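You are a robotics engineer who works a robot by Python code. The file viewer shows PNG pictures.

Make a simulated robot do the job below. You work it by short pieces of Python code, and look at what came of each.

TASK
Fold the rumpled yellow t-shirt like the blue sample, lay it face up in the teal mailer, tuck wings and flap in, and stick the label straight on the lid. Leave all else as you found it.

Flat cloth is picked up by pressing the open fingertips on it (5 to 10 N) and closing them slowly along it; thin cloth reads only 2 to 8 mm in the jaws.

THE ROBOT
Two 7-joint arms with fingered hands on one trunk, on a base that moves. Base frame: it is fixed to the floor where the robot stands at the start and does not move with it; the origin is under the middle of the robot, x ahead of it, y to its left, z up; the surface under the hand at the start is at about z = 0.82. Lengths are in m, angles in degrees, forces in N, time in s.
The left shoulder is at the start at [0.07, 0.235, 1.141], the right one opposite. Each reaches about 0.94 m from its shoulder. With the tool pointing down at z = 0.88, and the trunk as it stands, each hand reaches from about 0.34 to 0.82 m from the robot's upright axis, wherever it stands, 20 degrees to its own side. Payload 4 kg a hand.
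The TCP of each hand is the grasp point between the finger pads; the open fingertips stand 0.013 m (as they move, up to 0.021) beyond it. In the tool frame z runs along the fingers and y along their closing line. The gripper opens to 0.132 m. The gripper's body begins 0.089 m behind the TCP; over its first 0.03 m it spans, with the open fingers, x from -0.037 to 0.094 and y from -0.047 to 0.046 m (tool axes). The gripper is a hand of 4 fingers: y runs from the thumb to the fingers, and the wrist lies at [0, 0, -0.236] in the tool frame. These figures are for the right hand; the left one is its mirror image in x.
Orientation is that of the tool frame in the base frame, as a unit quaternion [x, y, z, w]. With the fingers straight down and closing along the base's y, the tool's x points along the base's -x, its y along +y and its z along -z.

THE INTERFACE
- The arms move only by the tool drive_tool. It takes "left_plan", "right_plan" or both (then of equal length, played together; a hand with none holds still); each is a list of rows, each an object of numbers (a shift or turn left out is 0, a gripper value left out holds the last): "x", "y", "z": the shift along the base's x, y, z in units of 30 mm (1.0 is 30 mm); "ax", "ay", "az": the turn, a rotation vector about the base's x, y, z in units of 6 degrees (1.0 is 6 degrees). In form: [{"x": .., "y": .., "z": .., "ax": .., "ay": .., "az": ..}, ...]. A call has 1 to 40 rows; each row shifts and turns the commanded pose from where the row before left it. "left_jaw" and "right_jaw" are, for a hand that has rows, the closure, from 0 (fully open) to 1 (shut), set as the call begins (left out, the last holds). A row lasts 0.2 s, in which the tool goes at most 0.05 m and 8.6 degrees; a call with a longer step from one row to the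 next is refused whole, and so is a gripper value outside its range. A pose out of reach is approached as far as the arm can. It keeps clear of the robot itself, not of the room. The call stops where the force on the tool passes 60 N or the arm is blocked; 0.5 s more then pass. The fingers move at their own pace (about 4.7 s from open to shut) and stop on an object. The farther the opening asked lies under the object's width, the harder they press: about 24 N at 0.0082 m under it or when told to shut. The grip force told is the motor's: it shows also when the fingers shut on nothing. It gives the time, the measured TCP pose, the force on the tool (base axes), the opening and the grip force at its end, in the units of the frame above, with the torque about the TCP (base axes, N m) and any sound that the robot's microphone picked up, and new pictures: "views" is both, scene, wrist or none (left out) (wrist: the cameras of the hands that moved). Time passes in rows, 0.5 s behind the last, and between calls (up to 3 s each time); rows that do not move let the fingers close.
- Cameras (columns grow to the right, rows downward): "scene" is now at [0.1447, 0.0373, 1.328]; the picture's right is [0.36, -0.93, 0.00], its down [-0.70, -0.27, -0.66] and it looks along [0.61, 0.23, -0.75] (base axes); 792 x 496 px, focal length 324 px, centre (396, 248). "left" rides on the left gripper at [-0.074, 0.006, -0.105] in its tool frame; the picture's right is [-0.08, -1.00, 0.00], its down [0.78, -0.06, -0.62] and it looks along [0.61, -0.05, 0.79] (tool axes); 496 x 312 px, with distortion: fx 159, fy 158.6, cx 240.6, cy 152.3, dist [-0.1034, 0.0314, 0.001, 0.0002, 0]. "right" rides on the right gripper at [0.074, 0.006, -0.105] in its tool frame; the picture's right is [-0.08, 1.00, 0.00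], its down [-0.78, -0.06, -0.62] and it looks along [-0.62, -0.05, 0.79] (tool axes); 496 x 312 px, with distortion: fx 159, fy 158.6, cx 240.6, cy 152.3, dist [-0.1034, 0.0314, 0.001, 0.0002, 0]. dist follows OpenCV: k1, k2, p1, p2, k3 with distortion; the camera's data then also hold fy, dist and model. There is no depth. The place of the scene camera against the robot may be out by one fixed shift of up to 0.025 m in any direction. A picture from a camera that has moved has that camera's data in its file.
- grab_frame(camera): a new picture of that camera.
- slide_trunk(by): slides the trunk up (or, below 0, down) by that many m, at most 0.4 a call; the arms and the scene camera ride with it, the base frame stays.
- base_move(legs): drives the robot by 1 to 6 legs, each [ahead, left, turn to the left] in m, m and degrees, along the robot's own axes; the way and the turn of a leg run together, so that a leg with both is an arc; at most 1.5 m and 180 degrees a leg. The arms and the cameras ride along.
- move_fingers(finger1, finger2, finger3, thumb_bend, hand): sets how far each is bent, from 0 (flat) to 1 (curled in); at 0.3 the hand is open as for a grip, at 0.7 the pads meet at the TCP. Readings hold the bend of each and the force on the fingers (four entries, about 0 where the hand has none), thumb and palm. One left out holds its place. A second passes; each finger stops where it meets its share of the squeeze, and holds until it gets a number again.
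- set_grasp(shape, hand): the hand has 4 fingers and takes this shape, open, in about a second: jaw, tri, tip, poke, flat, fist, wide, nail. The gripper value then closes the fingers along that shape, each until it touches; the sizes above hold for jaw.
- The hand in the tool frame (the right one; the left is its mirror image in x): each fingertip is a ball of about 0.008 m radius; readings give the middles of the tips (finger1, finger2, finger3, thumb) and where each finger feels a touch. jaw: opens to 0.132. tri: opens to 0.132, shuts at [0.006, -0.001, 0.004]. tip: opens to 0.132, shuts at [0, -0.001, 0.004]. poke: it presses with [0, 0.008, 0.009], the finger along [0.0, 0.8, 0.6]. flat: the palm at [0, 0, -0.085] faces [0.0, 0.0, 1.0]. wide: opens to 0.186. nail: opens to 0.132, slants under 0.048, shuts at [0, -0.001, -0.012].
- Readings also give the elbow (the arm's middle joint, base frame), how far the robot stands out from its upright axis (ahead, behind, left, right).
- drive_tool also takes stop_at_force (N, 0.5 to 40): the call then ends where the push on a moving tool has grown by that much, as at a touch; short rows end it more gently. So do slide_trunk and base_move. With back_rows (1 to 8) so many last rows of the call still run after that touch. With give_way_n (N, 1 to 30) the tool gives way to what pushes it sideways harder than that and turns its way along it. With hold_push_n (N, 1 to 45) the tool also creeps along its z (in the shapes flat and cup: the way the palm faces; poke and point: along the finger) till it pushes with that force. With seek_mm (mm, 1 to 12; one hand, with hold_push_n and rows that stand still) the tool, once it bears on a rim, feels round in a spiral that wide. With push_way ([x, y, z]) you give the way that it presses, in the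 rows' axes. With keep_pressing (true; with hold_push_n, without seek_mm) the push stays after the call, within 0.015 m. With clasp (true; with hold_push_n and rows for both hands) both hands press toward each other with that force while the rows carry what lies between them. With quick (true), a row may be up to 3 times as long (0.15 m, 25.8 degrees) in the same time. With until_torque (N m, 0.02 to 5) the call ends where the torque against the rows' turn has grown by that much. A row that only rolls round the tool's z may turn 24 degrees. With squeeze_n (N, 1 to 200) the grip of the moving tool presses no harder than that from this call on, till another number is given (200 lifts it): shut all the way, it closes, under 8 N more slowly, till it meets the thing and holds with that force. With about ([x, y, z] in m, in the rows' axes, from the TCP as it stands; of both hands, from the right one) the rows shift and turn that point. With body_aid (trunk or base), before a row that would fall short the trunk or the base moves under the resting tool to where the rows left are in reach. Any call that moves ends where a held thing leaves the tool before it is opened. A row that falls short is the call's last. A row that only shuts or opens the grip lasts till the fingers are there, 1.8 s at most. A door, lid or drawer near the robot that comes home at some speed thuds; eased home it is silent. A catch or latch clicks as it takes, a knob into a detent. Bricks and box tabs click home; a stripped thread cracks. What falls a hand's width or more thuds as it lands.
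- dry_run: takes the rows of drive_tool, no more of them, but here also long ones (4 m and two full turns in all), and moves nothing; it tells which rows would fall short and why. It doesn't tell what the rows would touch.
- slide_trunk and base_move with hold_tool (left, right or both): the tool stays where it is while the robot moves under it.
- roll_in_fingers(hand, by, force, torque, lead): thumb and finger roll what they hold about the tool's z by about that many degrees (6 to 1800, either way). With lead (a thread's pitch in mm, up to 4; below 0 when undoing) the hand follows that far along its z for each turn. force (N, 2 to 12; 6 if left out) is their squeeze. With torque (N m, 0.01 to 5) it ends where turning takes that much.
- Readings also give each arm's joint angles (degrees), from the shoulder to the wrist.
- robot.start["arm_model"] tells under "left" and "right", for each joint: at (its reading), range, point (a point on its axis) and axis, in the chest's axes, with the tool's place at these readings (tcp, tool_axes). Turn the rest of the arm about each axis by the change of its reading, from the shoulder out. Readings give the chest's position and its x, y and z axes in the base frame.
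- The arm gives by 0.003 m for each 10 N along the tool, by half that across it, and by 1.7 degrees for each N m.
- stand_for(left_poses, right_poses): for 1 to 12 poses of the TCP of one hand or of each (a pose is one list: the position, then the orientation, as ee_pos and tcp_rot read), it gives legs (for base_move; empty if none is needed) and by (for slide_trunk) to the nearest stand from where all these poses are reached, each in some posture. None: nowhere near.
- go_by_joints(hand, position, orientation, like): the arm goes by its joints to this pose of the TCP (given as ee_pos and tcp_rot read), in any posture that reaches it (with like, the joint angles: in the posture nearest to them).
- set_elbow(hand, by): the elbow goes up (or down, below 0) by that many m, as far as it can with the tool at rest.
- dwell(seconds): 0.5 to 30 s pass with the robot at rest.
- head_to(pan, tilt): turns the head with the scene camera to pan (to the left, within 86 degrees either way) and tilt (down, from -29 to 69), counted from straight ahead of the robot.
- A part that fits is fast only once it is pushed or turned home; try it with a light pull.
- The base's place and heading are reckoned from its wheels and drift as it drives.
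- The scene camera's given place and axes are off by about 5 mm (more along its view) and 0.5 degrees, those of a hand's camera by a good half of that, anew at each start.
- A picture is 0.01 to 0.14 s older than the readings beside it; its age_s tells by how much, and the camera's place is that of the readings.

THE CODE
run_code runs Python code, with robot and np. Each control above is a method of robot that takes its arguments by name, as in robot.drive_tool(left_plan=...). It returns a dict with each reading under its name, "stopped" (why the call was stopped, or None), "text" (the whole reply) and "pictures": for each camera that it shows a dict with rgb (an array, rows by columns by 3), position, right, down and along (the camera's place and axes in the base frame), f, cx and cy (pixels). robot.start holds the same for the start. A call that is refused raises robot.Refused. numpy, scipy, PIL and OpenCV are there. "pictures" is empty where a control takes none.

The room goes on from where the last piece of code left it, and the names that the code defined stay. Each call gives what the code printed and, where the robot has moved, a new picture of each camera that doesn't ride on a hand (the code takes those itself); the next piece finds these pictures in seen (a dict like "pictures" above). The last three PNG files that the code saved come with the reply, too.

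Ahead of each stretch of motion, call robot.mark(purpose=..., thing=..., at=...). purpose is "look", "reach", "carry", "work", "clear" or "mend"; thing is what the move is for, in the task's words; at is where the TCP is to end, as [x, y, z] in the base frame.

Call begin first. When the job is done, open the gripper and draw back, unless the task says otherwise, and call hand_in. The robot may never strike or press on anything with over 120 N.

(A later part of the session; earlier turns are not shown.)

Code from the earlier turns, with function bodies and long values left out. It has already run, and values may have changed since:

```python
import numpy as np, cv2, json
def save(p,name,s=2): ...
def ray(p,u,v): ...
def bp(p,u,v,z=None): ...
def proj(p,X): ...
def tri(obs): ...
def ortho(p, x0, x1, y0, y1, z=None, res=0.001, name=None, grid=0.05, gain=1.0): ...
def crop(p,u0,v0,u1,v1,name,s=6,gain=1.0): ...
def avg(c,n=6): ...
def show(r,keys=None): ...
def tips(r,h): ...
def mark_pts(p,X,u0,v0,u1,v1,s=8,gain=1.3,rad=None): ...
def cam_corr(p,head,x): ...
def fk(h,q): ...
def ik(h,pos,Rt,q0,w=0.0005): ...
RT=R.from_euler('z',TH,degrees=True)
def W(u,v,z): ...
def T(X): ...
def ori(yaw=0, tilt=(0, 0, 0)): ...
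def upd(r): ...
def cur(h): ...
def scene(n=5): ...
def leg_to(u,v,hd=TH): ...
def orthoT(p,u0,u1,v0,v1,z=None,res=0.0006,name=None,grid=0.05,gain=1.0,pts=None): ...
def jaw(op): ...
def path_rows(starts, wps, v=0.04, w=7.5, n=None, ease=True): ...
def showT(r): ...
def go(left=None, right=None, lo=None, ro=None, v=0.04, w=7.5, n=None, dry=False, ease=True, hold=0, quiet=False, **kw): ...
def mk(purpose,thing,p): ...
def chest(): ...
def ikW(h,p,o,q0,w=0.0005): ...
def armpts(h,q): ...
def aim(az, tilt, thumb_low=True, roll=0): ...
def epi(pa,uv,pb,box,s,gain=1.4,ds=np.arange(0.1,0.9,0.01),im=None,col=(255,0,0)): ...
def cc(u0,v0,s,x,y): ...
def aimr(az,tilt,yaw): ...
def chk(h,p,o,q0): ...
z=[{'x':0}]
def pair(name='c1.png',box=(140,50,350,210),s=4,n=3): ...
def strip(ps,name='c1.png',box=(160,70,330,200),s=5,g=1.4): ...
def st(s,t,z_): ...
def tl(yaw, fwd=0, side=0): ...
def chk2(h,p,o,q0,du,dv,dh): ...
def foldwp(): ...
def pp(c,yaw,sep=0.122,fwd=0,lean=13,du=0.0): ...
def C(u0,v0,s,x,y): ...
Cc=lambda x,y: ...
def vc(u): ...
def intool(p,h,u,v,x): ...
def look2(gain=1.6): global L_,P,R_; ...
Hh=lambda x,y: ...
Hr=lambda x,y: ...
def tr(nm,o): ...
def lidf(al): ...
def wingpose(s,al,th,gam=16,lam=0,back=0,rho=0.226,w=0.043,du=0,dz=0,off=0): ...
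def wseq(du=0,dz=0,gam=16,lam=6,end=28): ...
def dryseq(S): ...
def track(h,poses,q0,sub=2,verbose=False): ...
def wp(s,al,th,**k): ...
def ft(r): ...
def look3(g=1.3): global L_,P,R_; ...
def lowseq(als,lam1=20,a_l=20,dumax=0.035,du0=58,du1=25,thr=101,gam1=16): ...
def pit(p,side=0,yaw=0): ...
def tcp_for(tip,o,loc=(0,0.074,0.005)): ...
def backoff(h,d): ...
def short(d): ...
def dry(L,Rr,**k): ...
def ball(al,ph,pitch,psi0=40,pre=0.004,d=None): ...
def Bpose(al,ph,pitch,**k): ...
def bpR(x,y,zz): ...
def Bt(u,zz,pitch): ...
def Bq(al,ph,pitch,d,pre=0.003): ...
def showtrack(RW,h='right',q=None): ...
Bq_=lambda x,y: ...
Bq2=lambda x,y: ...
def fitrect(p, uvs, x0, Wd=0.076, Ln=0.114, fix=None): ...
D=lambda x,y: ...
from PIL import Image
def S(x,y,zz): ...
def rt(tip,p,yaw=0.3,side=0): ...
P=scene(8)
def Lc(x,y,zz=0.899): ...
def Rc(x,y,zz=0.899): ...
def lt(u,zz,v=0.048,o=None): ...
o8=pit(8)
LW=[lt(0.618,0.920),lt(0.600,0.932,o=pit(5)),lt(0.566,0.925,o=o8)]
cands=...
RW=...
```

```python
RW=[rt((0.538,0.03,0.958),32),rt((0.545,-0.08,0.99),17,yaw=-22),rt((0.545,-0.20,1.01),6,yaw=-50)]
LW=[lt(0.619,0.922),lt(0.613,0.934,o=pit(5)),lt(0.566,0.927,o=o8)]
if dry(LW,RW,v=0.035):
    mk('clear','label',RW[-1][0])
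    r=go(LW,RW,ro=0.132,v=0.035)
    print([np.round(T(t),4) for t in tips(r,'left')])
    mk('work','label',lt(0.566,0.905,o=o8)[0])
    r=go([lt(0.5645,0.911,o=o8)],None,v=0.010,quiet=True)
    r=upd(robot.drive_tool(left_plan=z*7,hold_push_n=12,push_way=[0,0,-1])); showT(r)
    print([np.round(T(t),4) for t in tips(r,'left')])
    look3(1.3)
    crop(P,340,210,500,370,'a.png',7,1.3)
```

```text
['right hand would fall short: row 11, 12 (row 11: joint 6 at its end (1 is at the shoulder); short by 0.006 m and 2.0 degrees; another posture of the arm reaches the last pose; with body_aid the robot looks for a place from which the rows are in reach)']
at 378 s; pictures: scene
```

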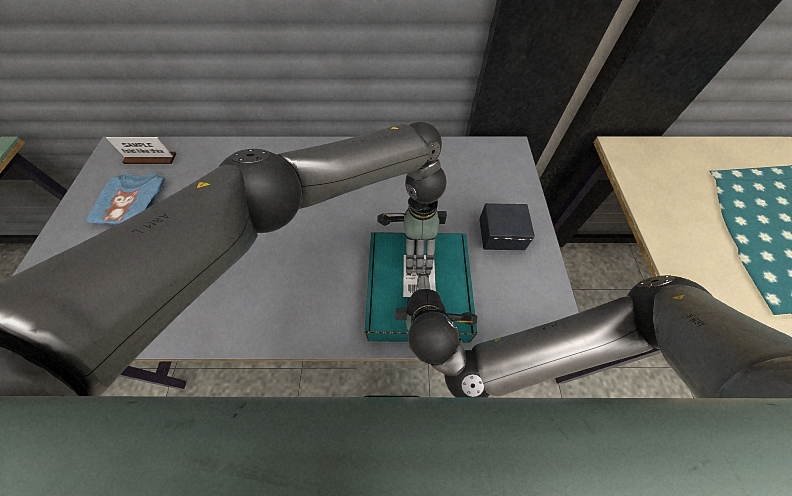

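```python
RW=[rt((0.538,0.03,0.958),32),rt((0.545,-0.08,0.99),22,yaw=-22),rt((0.545,-0.20,1.005),18,yaw=-45)]
if dry(LW,RW,v=0.035):
    mk('clear','label',RW[-1][0])
    r=go(LW,RW,ro=0.132,v=0.035)
    print([np.round(T(t),4) for t in tips(r,'left')])
    mk('work','label',lt(0.566,0.905,o=o8)[0])
    r=go([lt(0.5645,0.911,o=o8)],None,v=0.010,quiet=True)
    r=upd(robot.drive_tool(left_plan=z*7,hold_push_n=12,push_way=[0,0,-1])); showT(r)
    print([np.round(T(t),4) for t in tips(r,'left')])
    look3(1.3)
    crop(P,340,210,500,370,'a.png',7,1.3)
```

```text
['every row is in reach']
t 381.2 stopped None
  left uvz [0.6396 0.0484 0.9366] F [0.7 0.  0. ] op 0.1315 gf 0.0 ff [0.0, 0.0, 0.0, 0.0, 0.0, 0.0] q [70, 0, -99, 76, -74, -26, -16]
  right uvz [ 0.5486 -0.2054  1.0129] F [-0.3  0.1 -0.1] op 0.1315 gf 0.0 ff [0.0, 0.0, 0.1, 0.0, 0.1, 0.0] q [4, 49, -44, 130, 69, -110, -149]
  >> left joints allow a turn about the tool's z of: [180.0, -190.0]
  >> right joints allow a turn about the tool's z of: [320.0, -20.0]
[array([0.5674, 0.0714, 0.9193]), array([0.5684, 0.0487, 0.9194]), array([0.5688, 0.0257, 0.9189]), array([0.7152, 0.0485, 0.9461])]
t 384.0 stopped None
  left uvz [0.6384 0.0478 0.918 ] F [ 3.7  0.5 12.2] op 0.1312 gf 0.1 ff [6.7, 4.9, 0.8, 0.1, 0.0, 0.1] q [68, -2, -100, 71, -72, -24, -20]
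  right uvz [ 0.5486 -0.2045  1.0129] F [-0.2  0.1  0.1] op 0.1315 gf 0.1 ff [0.0, 0.1, 0.0, 0.0, 0.0, 0.0] q [4, 49, -44, 130, 69, -110, -149]
  >> left joints allow a turn about the tool's z of: [180.0, -210.0]
[array([0.565 , 0.0713, 0.903 ]), array([0.5646, 0.048 , 0.9047]), array([0.5657, 0.0256, 0.904 ]), array([0.7144, 0.0479, 0.9246])]
at 384 s; pictures: scene, c.png, a.png
```

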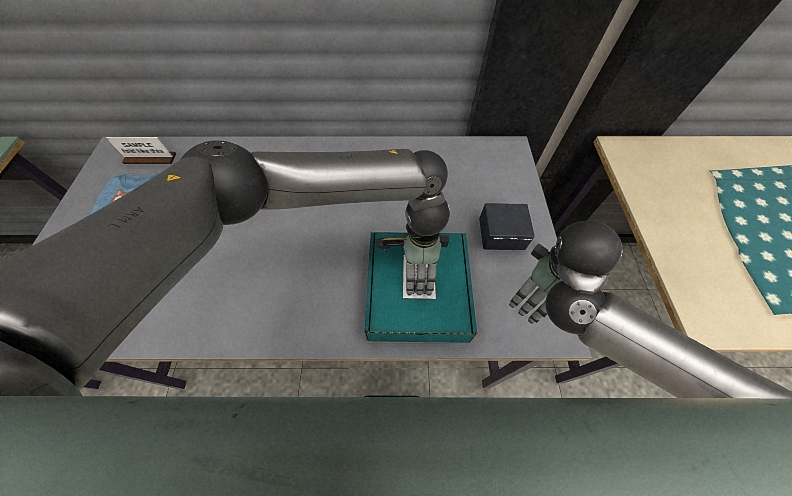

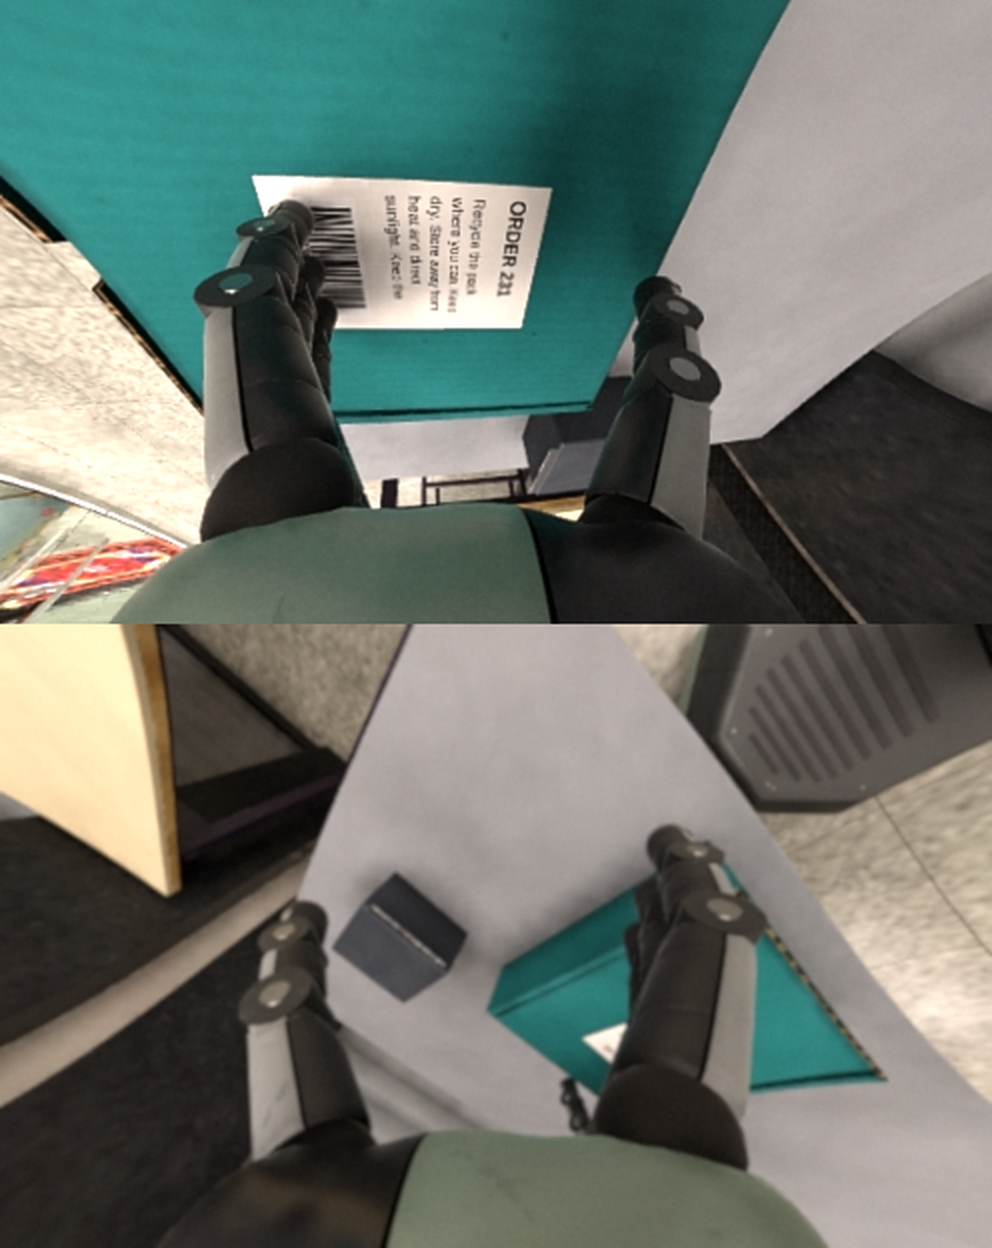

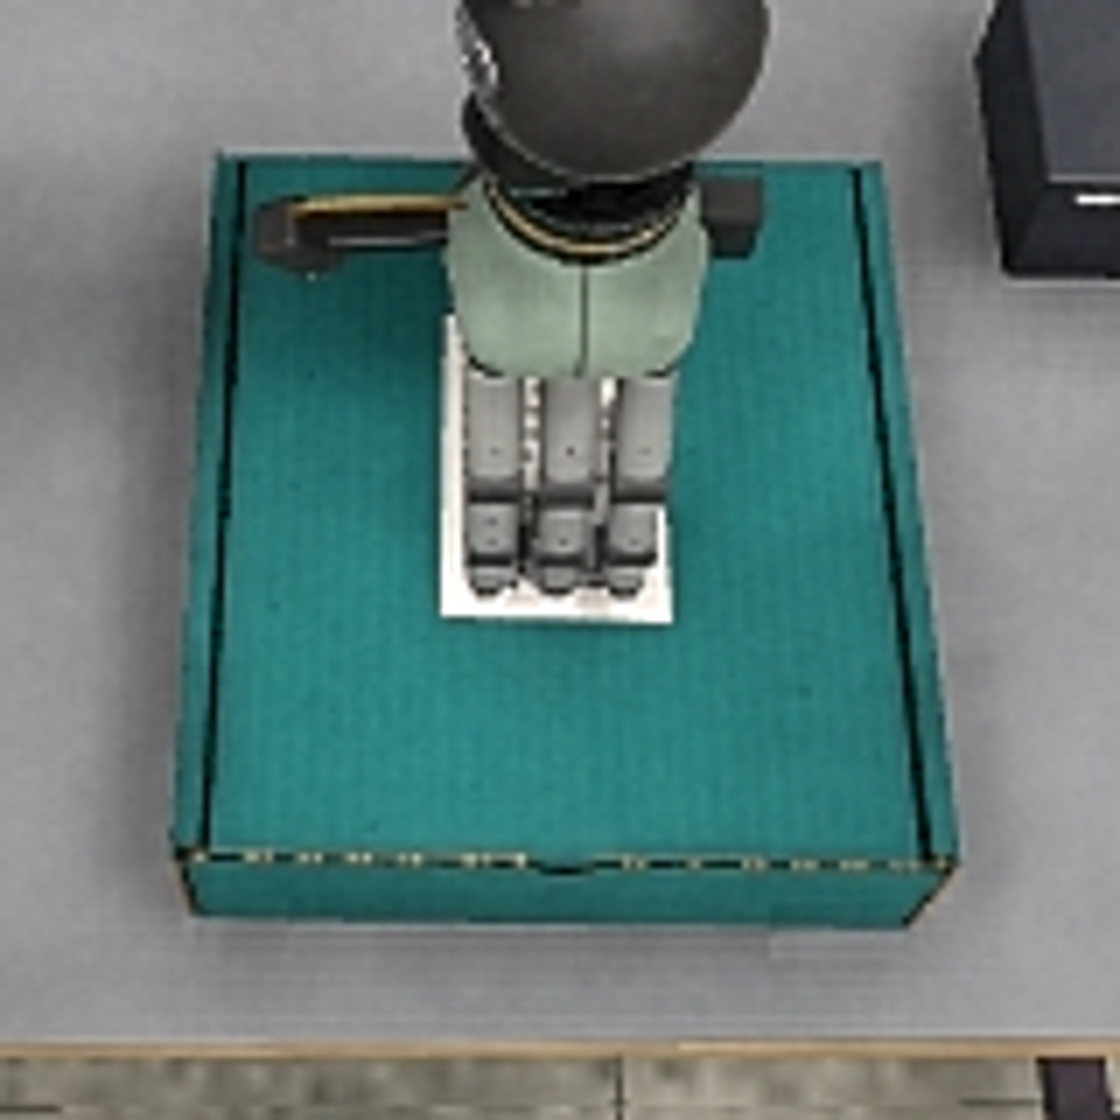

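```python
def rowT(du,dv,dz):
    d=RT.apply([du,dv,dz]); return {'x':d[0]/0.03,'y':d[1]/0.03,'z':d[2]/0.03}
mk('work','label',lt(0.657,0.905,o=o8)[0])
for ut in (0.584,0.602,0.637,0.657):
    u0=T(tips(r,'left')[1])[0]; du=ut-u0
    rows=[rowT(0,0,0.009),rowT(0.15*du,0,0.009),rowT(0.4*du,0,0.001),rowT(0.35*du,0,-0.003),rowT(0.1*du,0,-0.005)]
    r=upd(robot.drive_tool(left_plan=rows))
    z0=T(tips(r,'left')[1])[2]
    r=upd(robot.drive_tool(left_plan=z*6,hold_push_n=12,push_way=[0,0,-1]))
    print(round(z0,4),np.round(T(tips(r,'left')[1]),4),r['left_wrist_force'],r['left_finger forces'],r['stopped'])
    if r['stopped']: break
look3(1.3)
crop(P,340,210,500,370,'a.png',7,1.3)
```

```text
0.9091 [0.5841 0.0482 0.904 ] [3.3, 0.5, 11.7] [9.5, 1.7, 0.8, 0.1, 0.0, 0.1] None
0.9084 [0.6021 0.0479 0.904 ] [2.6, 0.7, 11.4] [4.6, 6.1, 0.8, 0.1, 0.0, 0.0] None
0.9085 [0.637  0.0468 0.9052] [3.2, 0.1, 10.1] [5.5, 0.9, 3.6, 0.0, 0.1, 0.1] None
0.9098 [0.6577 0.0472 0.9053] [3.1, -1.1, 10.9] [6.9, 0.8, 2.7, 0.1, 0.0, 0.0] None
at 396 s; pictures: scene, c.png, a.png
```

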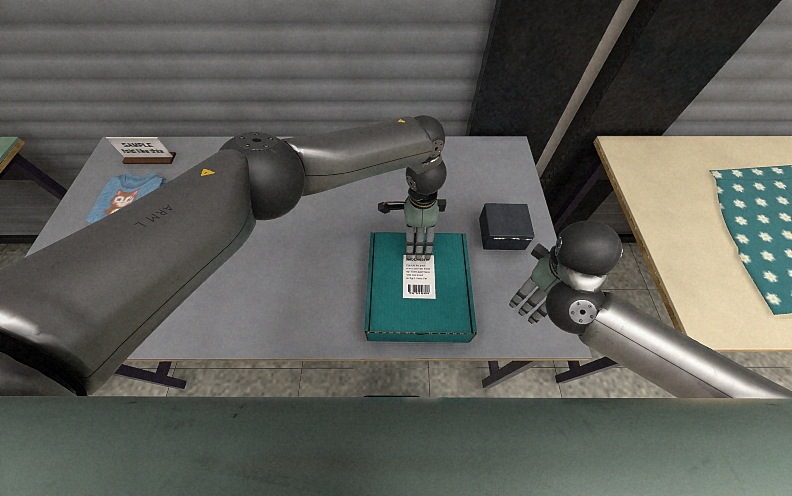

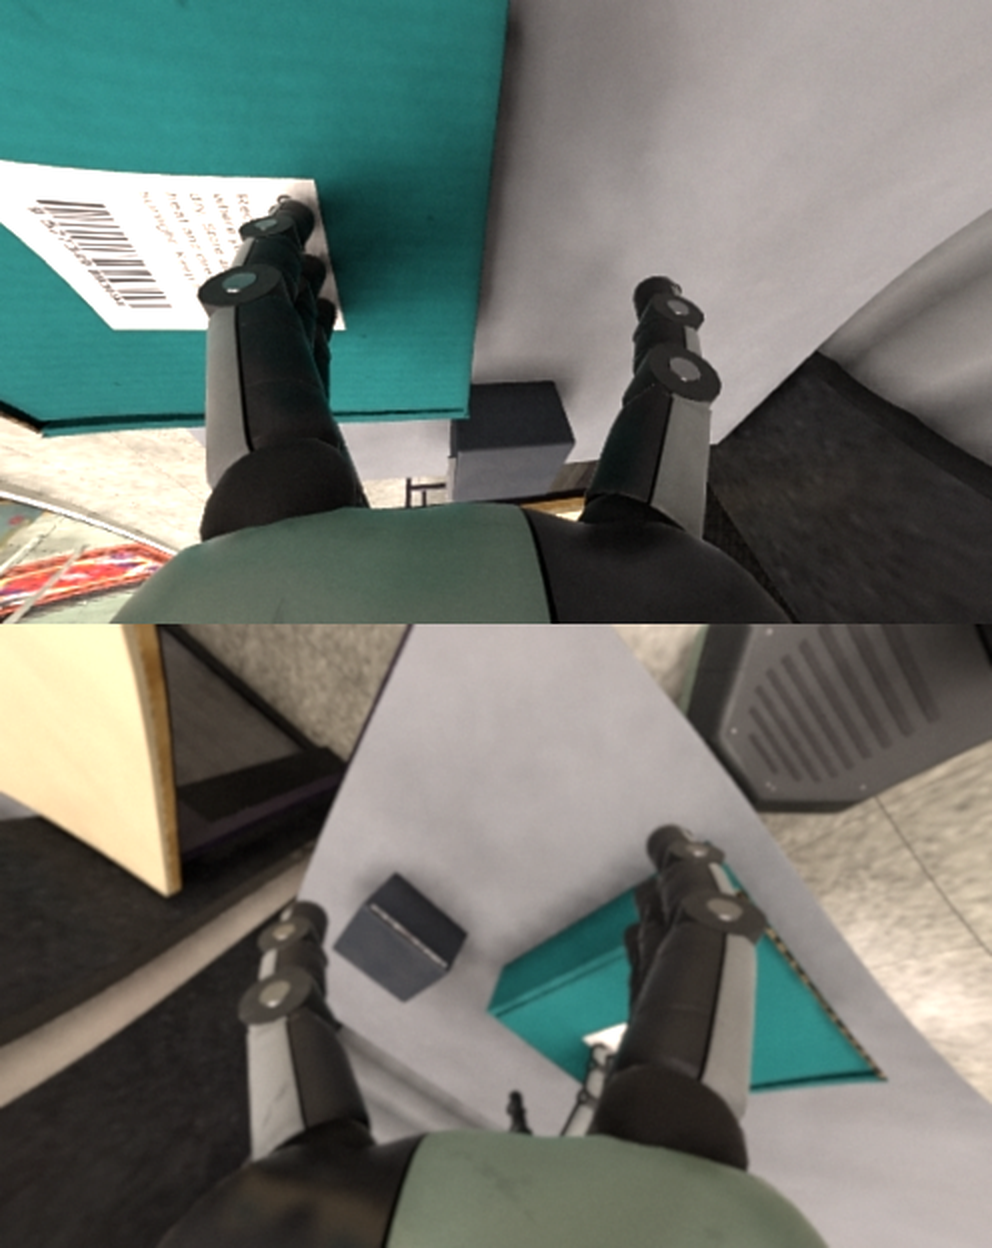

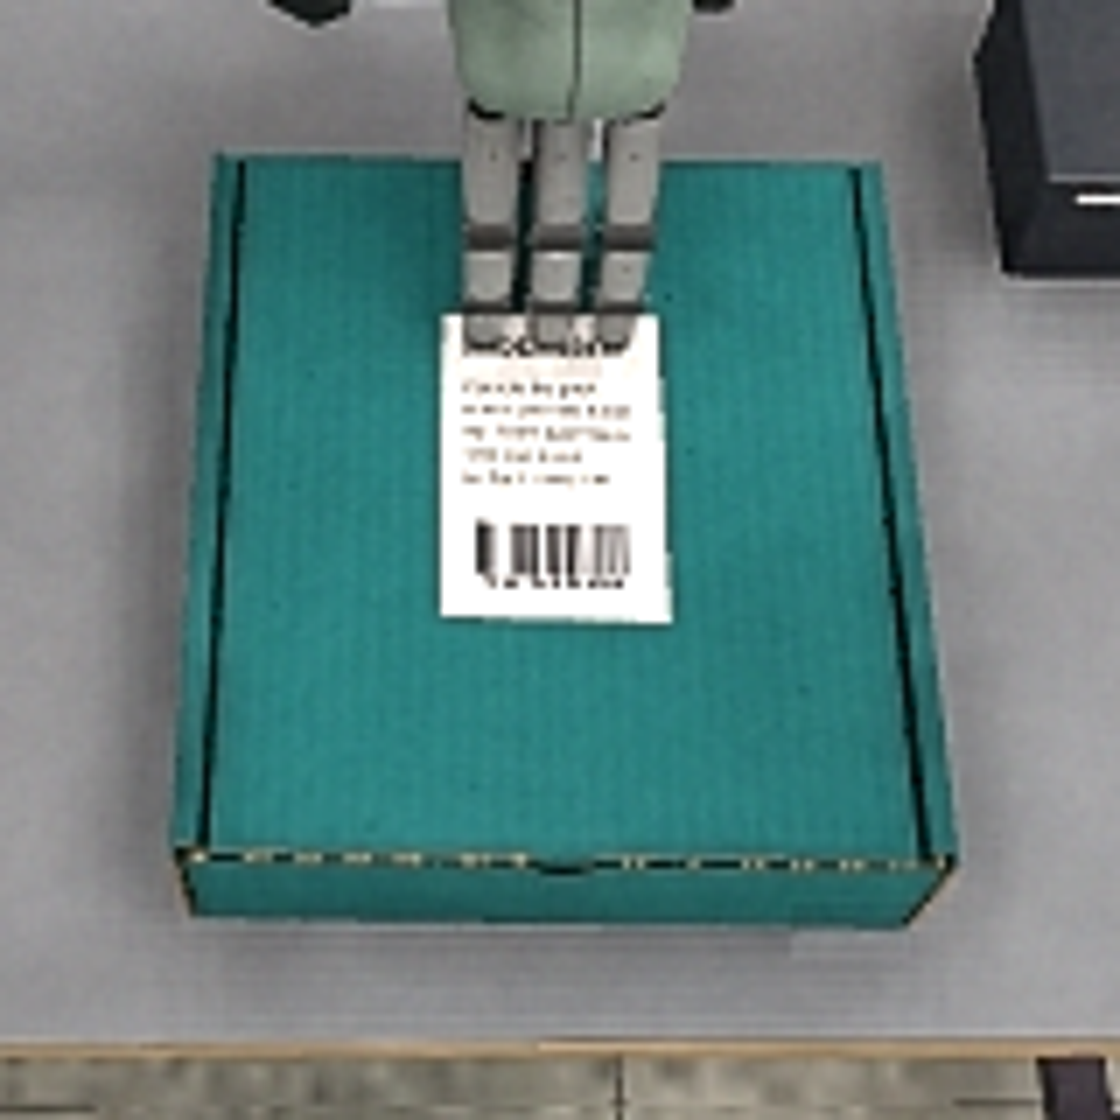

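```python
c=T(cur('left')[0])
LW=[((c[0]-0.003,c[1]+0.005,0.975),None),((0.68,0.18,1.03),pit(10,yaw=18)),((0.58,0.36,1.05),pit(12,yaw=40))]
if dry(LW,None,v=0.04):
    mk('clear','label',LW[-1][0])
    r=go(LW,None,v=0.04)
    look3(1.3)
    crop(P,340,210,500,370,'a.png',7,1.1)
```

```text
['every row is in reach']
t 398.7 stopped None
  left uvz [0.5793 0.3611 1.0451] F [ 0.4 -0.1 -0.1] op 0.1312 gf 0.1 ff [0.1, 0.1, 0.1, 0.0, 0.0, 0.1] q [99, 43, -121, 126, -72, -20, 30]
  right uvz [ 0.5489 -0.2041  1.0132] F [-0.4  0.1 -0.3] op 0.1315 gf 0.1 ff [0.1, 0.0, 0.1, 0.0, 0.0, 0.0] q [4, 49, -44, 130, 69, -110, -150]
  >> left joints allow a turn about the tool's z of: [200.0, -140.0]
at 399 s; pictures: scene, c.png, a.png
```

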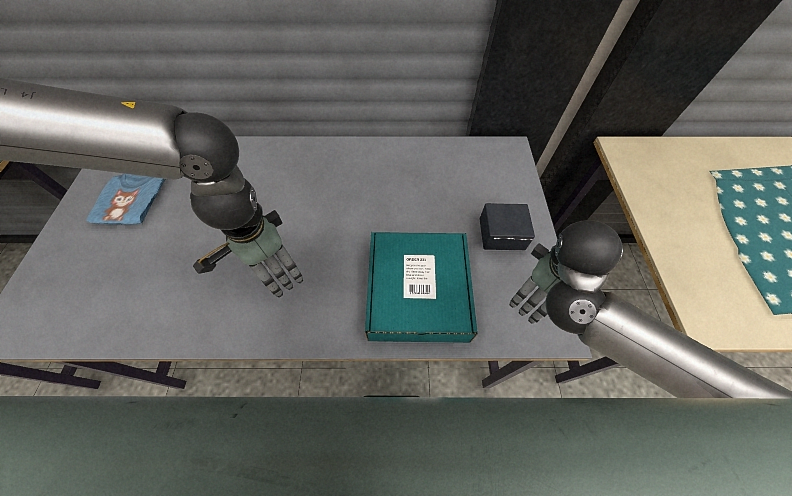

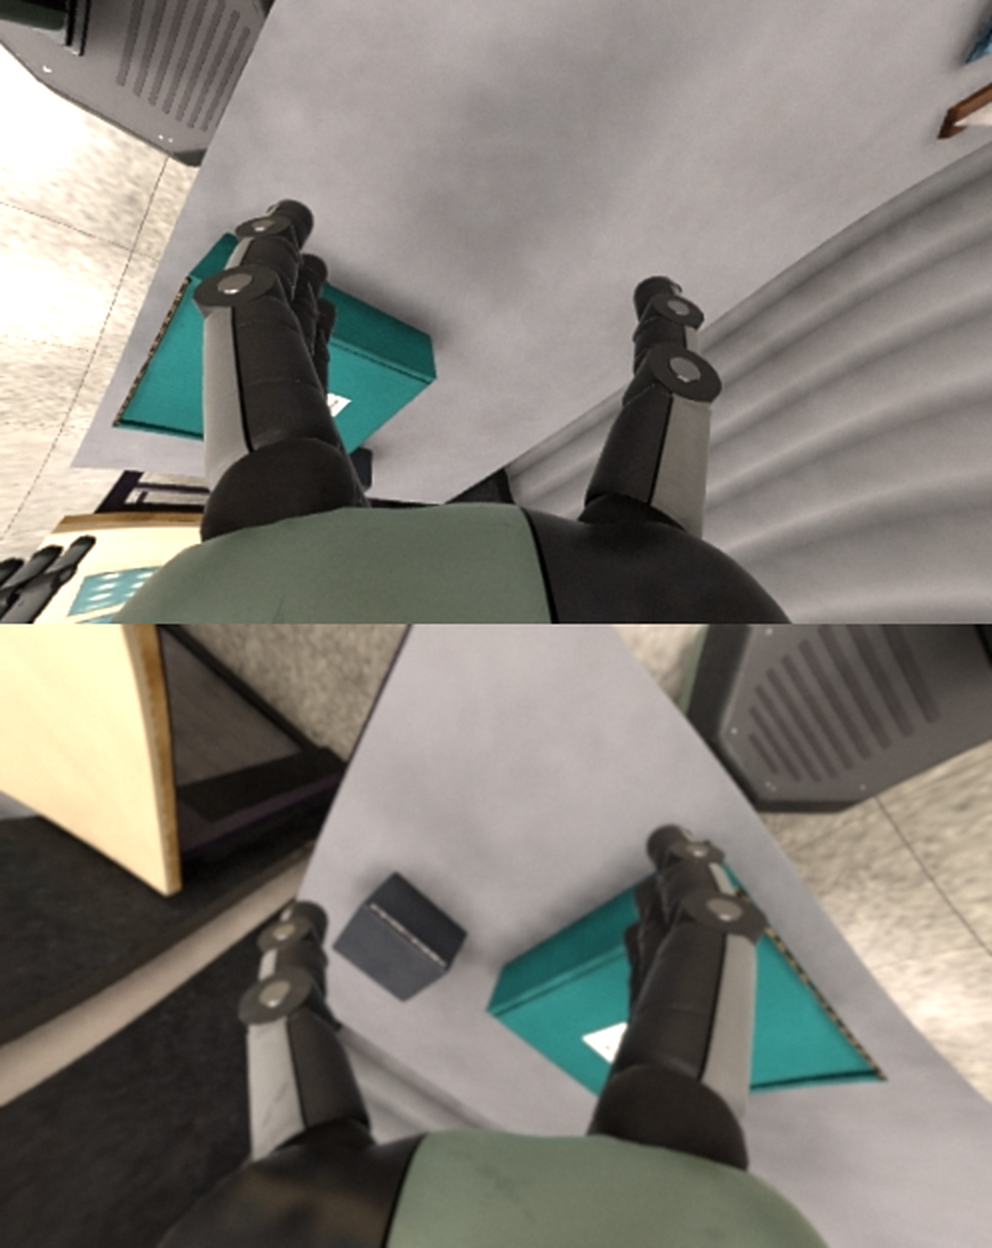

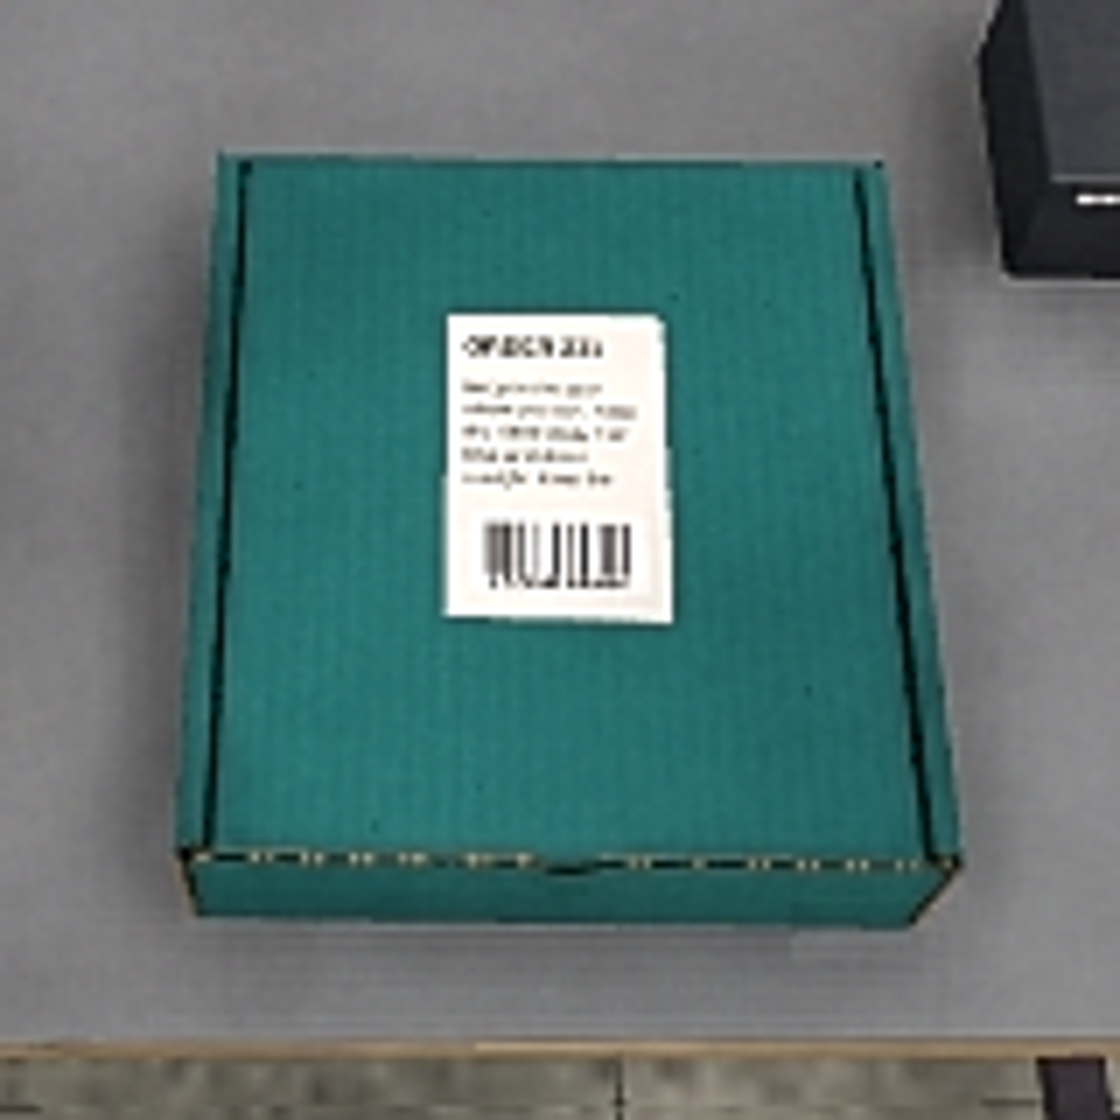

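```python
P=scene(8)
M=np.array([S(219,154,0.899),S(884,162,0.899),S(962,859,0.899),S(175,849,0.899)])
Lb=np.array([S(447,314,0.899),S(663,316,0.899),S(673,622,0.899),S(444,617,0.899)])
def ang(Q):
    a=np.degrees(np.arctan2(Q[0][1]-Q[3][1],Q[0][0]-Q[3][0])); b=np.degrees(np.arctan2(Q[1][1]-Q[2][1],Q[1][0]-Q[2][0]))
    c=np.degrees(np.arctan2(-(Q[0][0]-Q[1][0]),Q[0][1]-Q[1][1])); d=np.degrees(np.arctan2(-(Q[3][0]-Q[2][0]),Q[3][1]-Q[2][1]))
    return np.round([a,b,c,d],2), round((a+b+c+d)/4,2)
print('mailer',M.mean(0).round(4),ang(M)); print('label',Lb.mean(0).round(4),ang(Lb),'size',np.linalg.norm(Lb[0]-Lb[3]).round(4),np.linalg.norm(Lb[0]-Lb[1]).round(4))
P0=robot.start['pictures']['scene']
orthoT(P0,0.38,1.2,-0.4,1.15,z=0.83,res=0.0014,name='s0.png',gain=1.3)
orthoT(P,0.38,1.2,-0.4,1.15,z=0.83,res=0.0014,name='s1.png',gain=1.3)
a,b=Image.open('s0.png'),Image.open('s1.png')
im=Image.new('RGB',(a.width,a.height*2)); im.paste(a,(0,0)); im.paste(b,(0,a.height)); im.save('cmp.png')
```

```text
mailer [0.6069 0.0449 0.899 ] (array([0.28, 0.38, 0.57, 0.5 ]), np.float64(0.43))
label [0.6128 0.0457 0.899 ] (array([-0.03, -0.61,  0.75, -0.04]), np.float64(0.02)) size 0.1163 0.0782
at 399 s; pictures: s0.png, s1.png, cmp.png
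```

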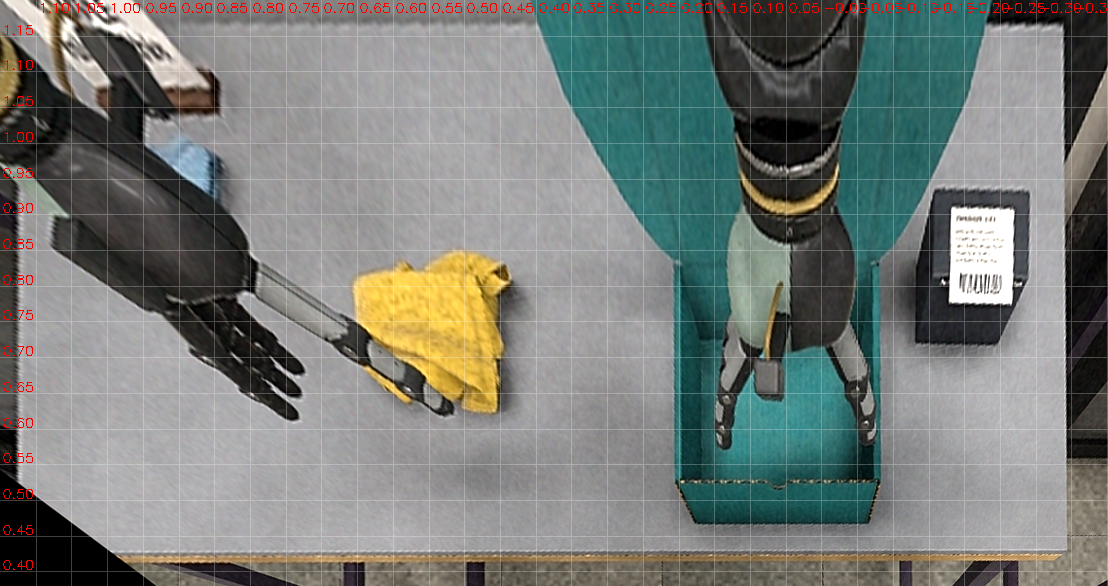

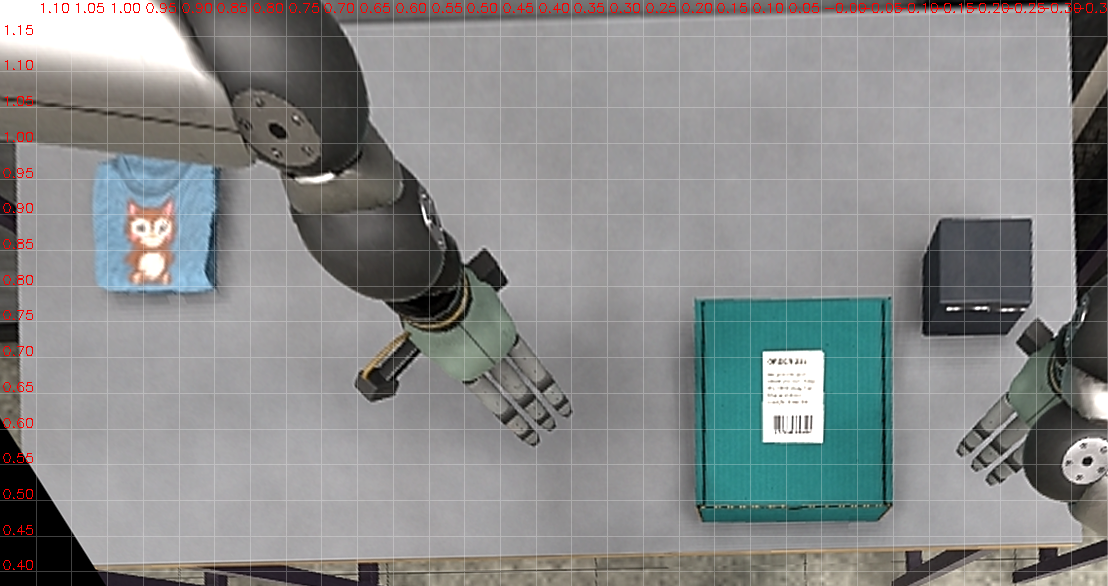

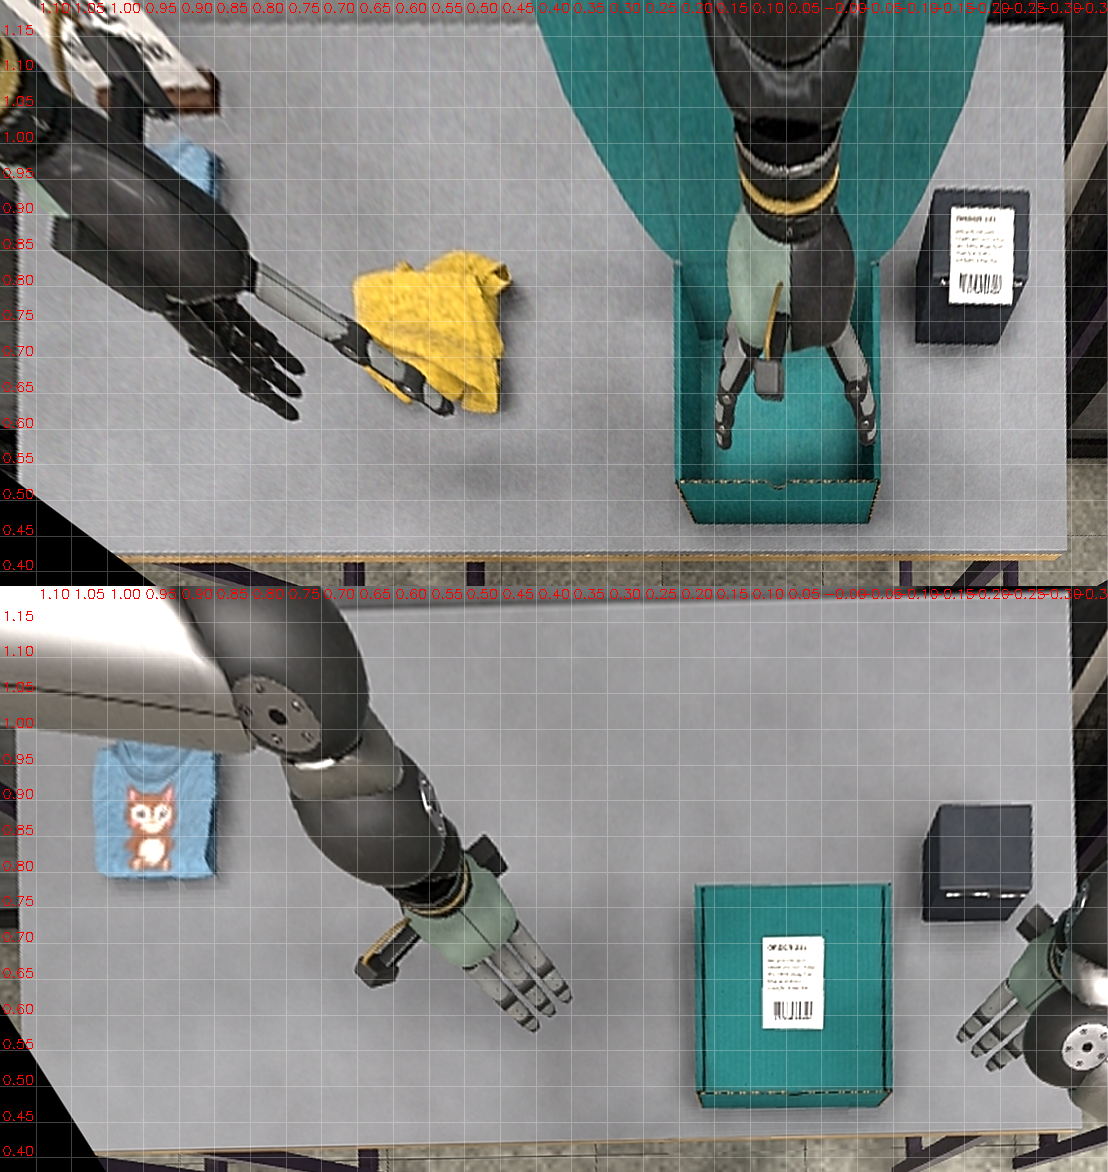

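Request:
hand_in()

```text
Handed in.
```

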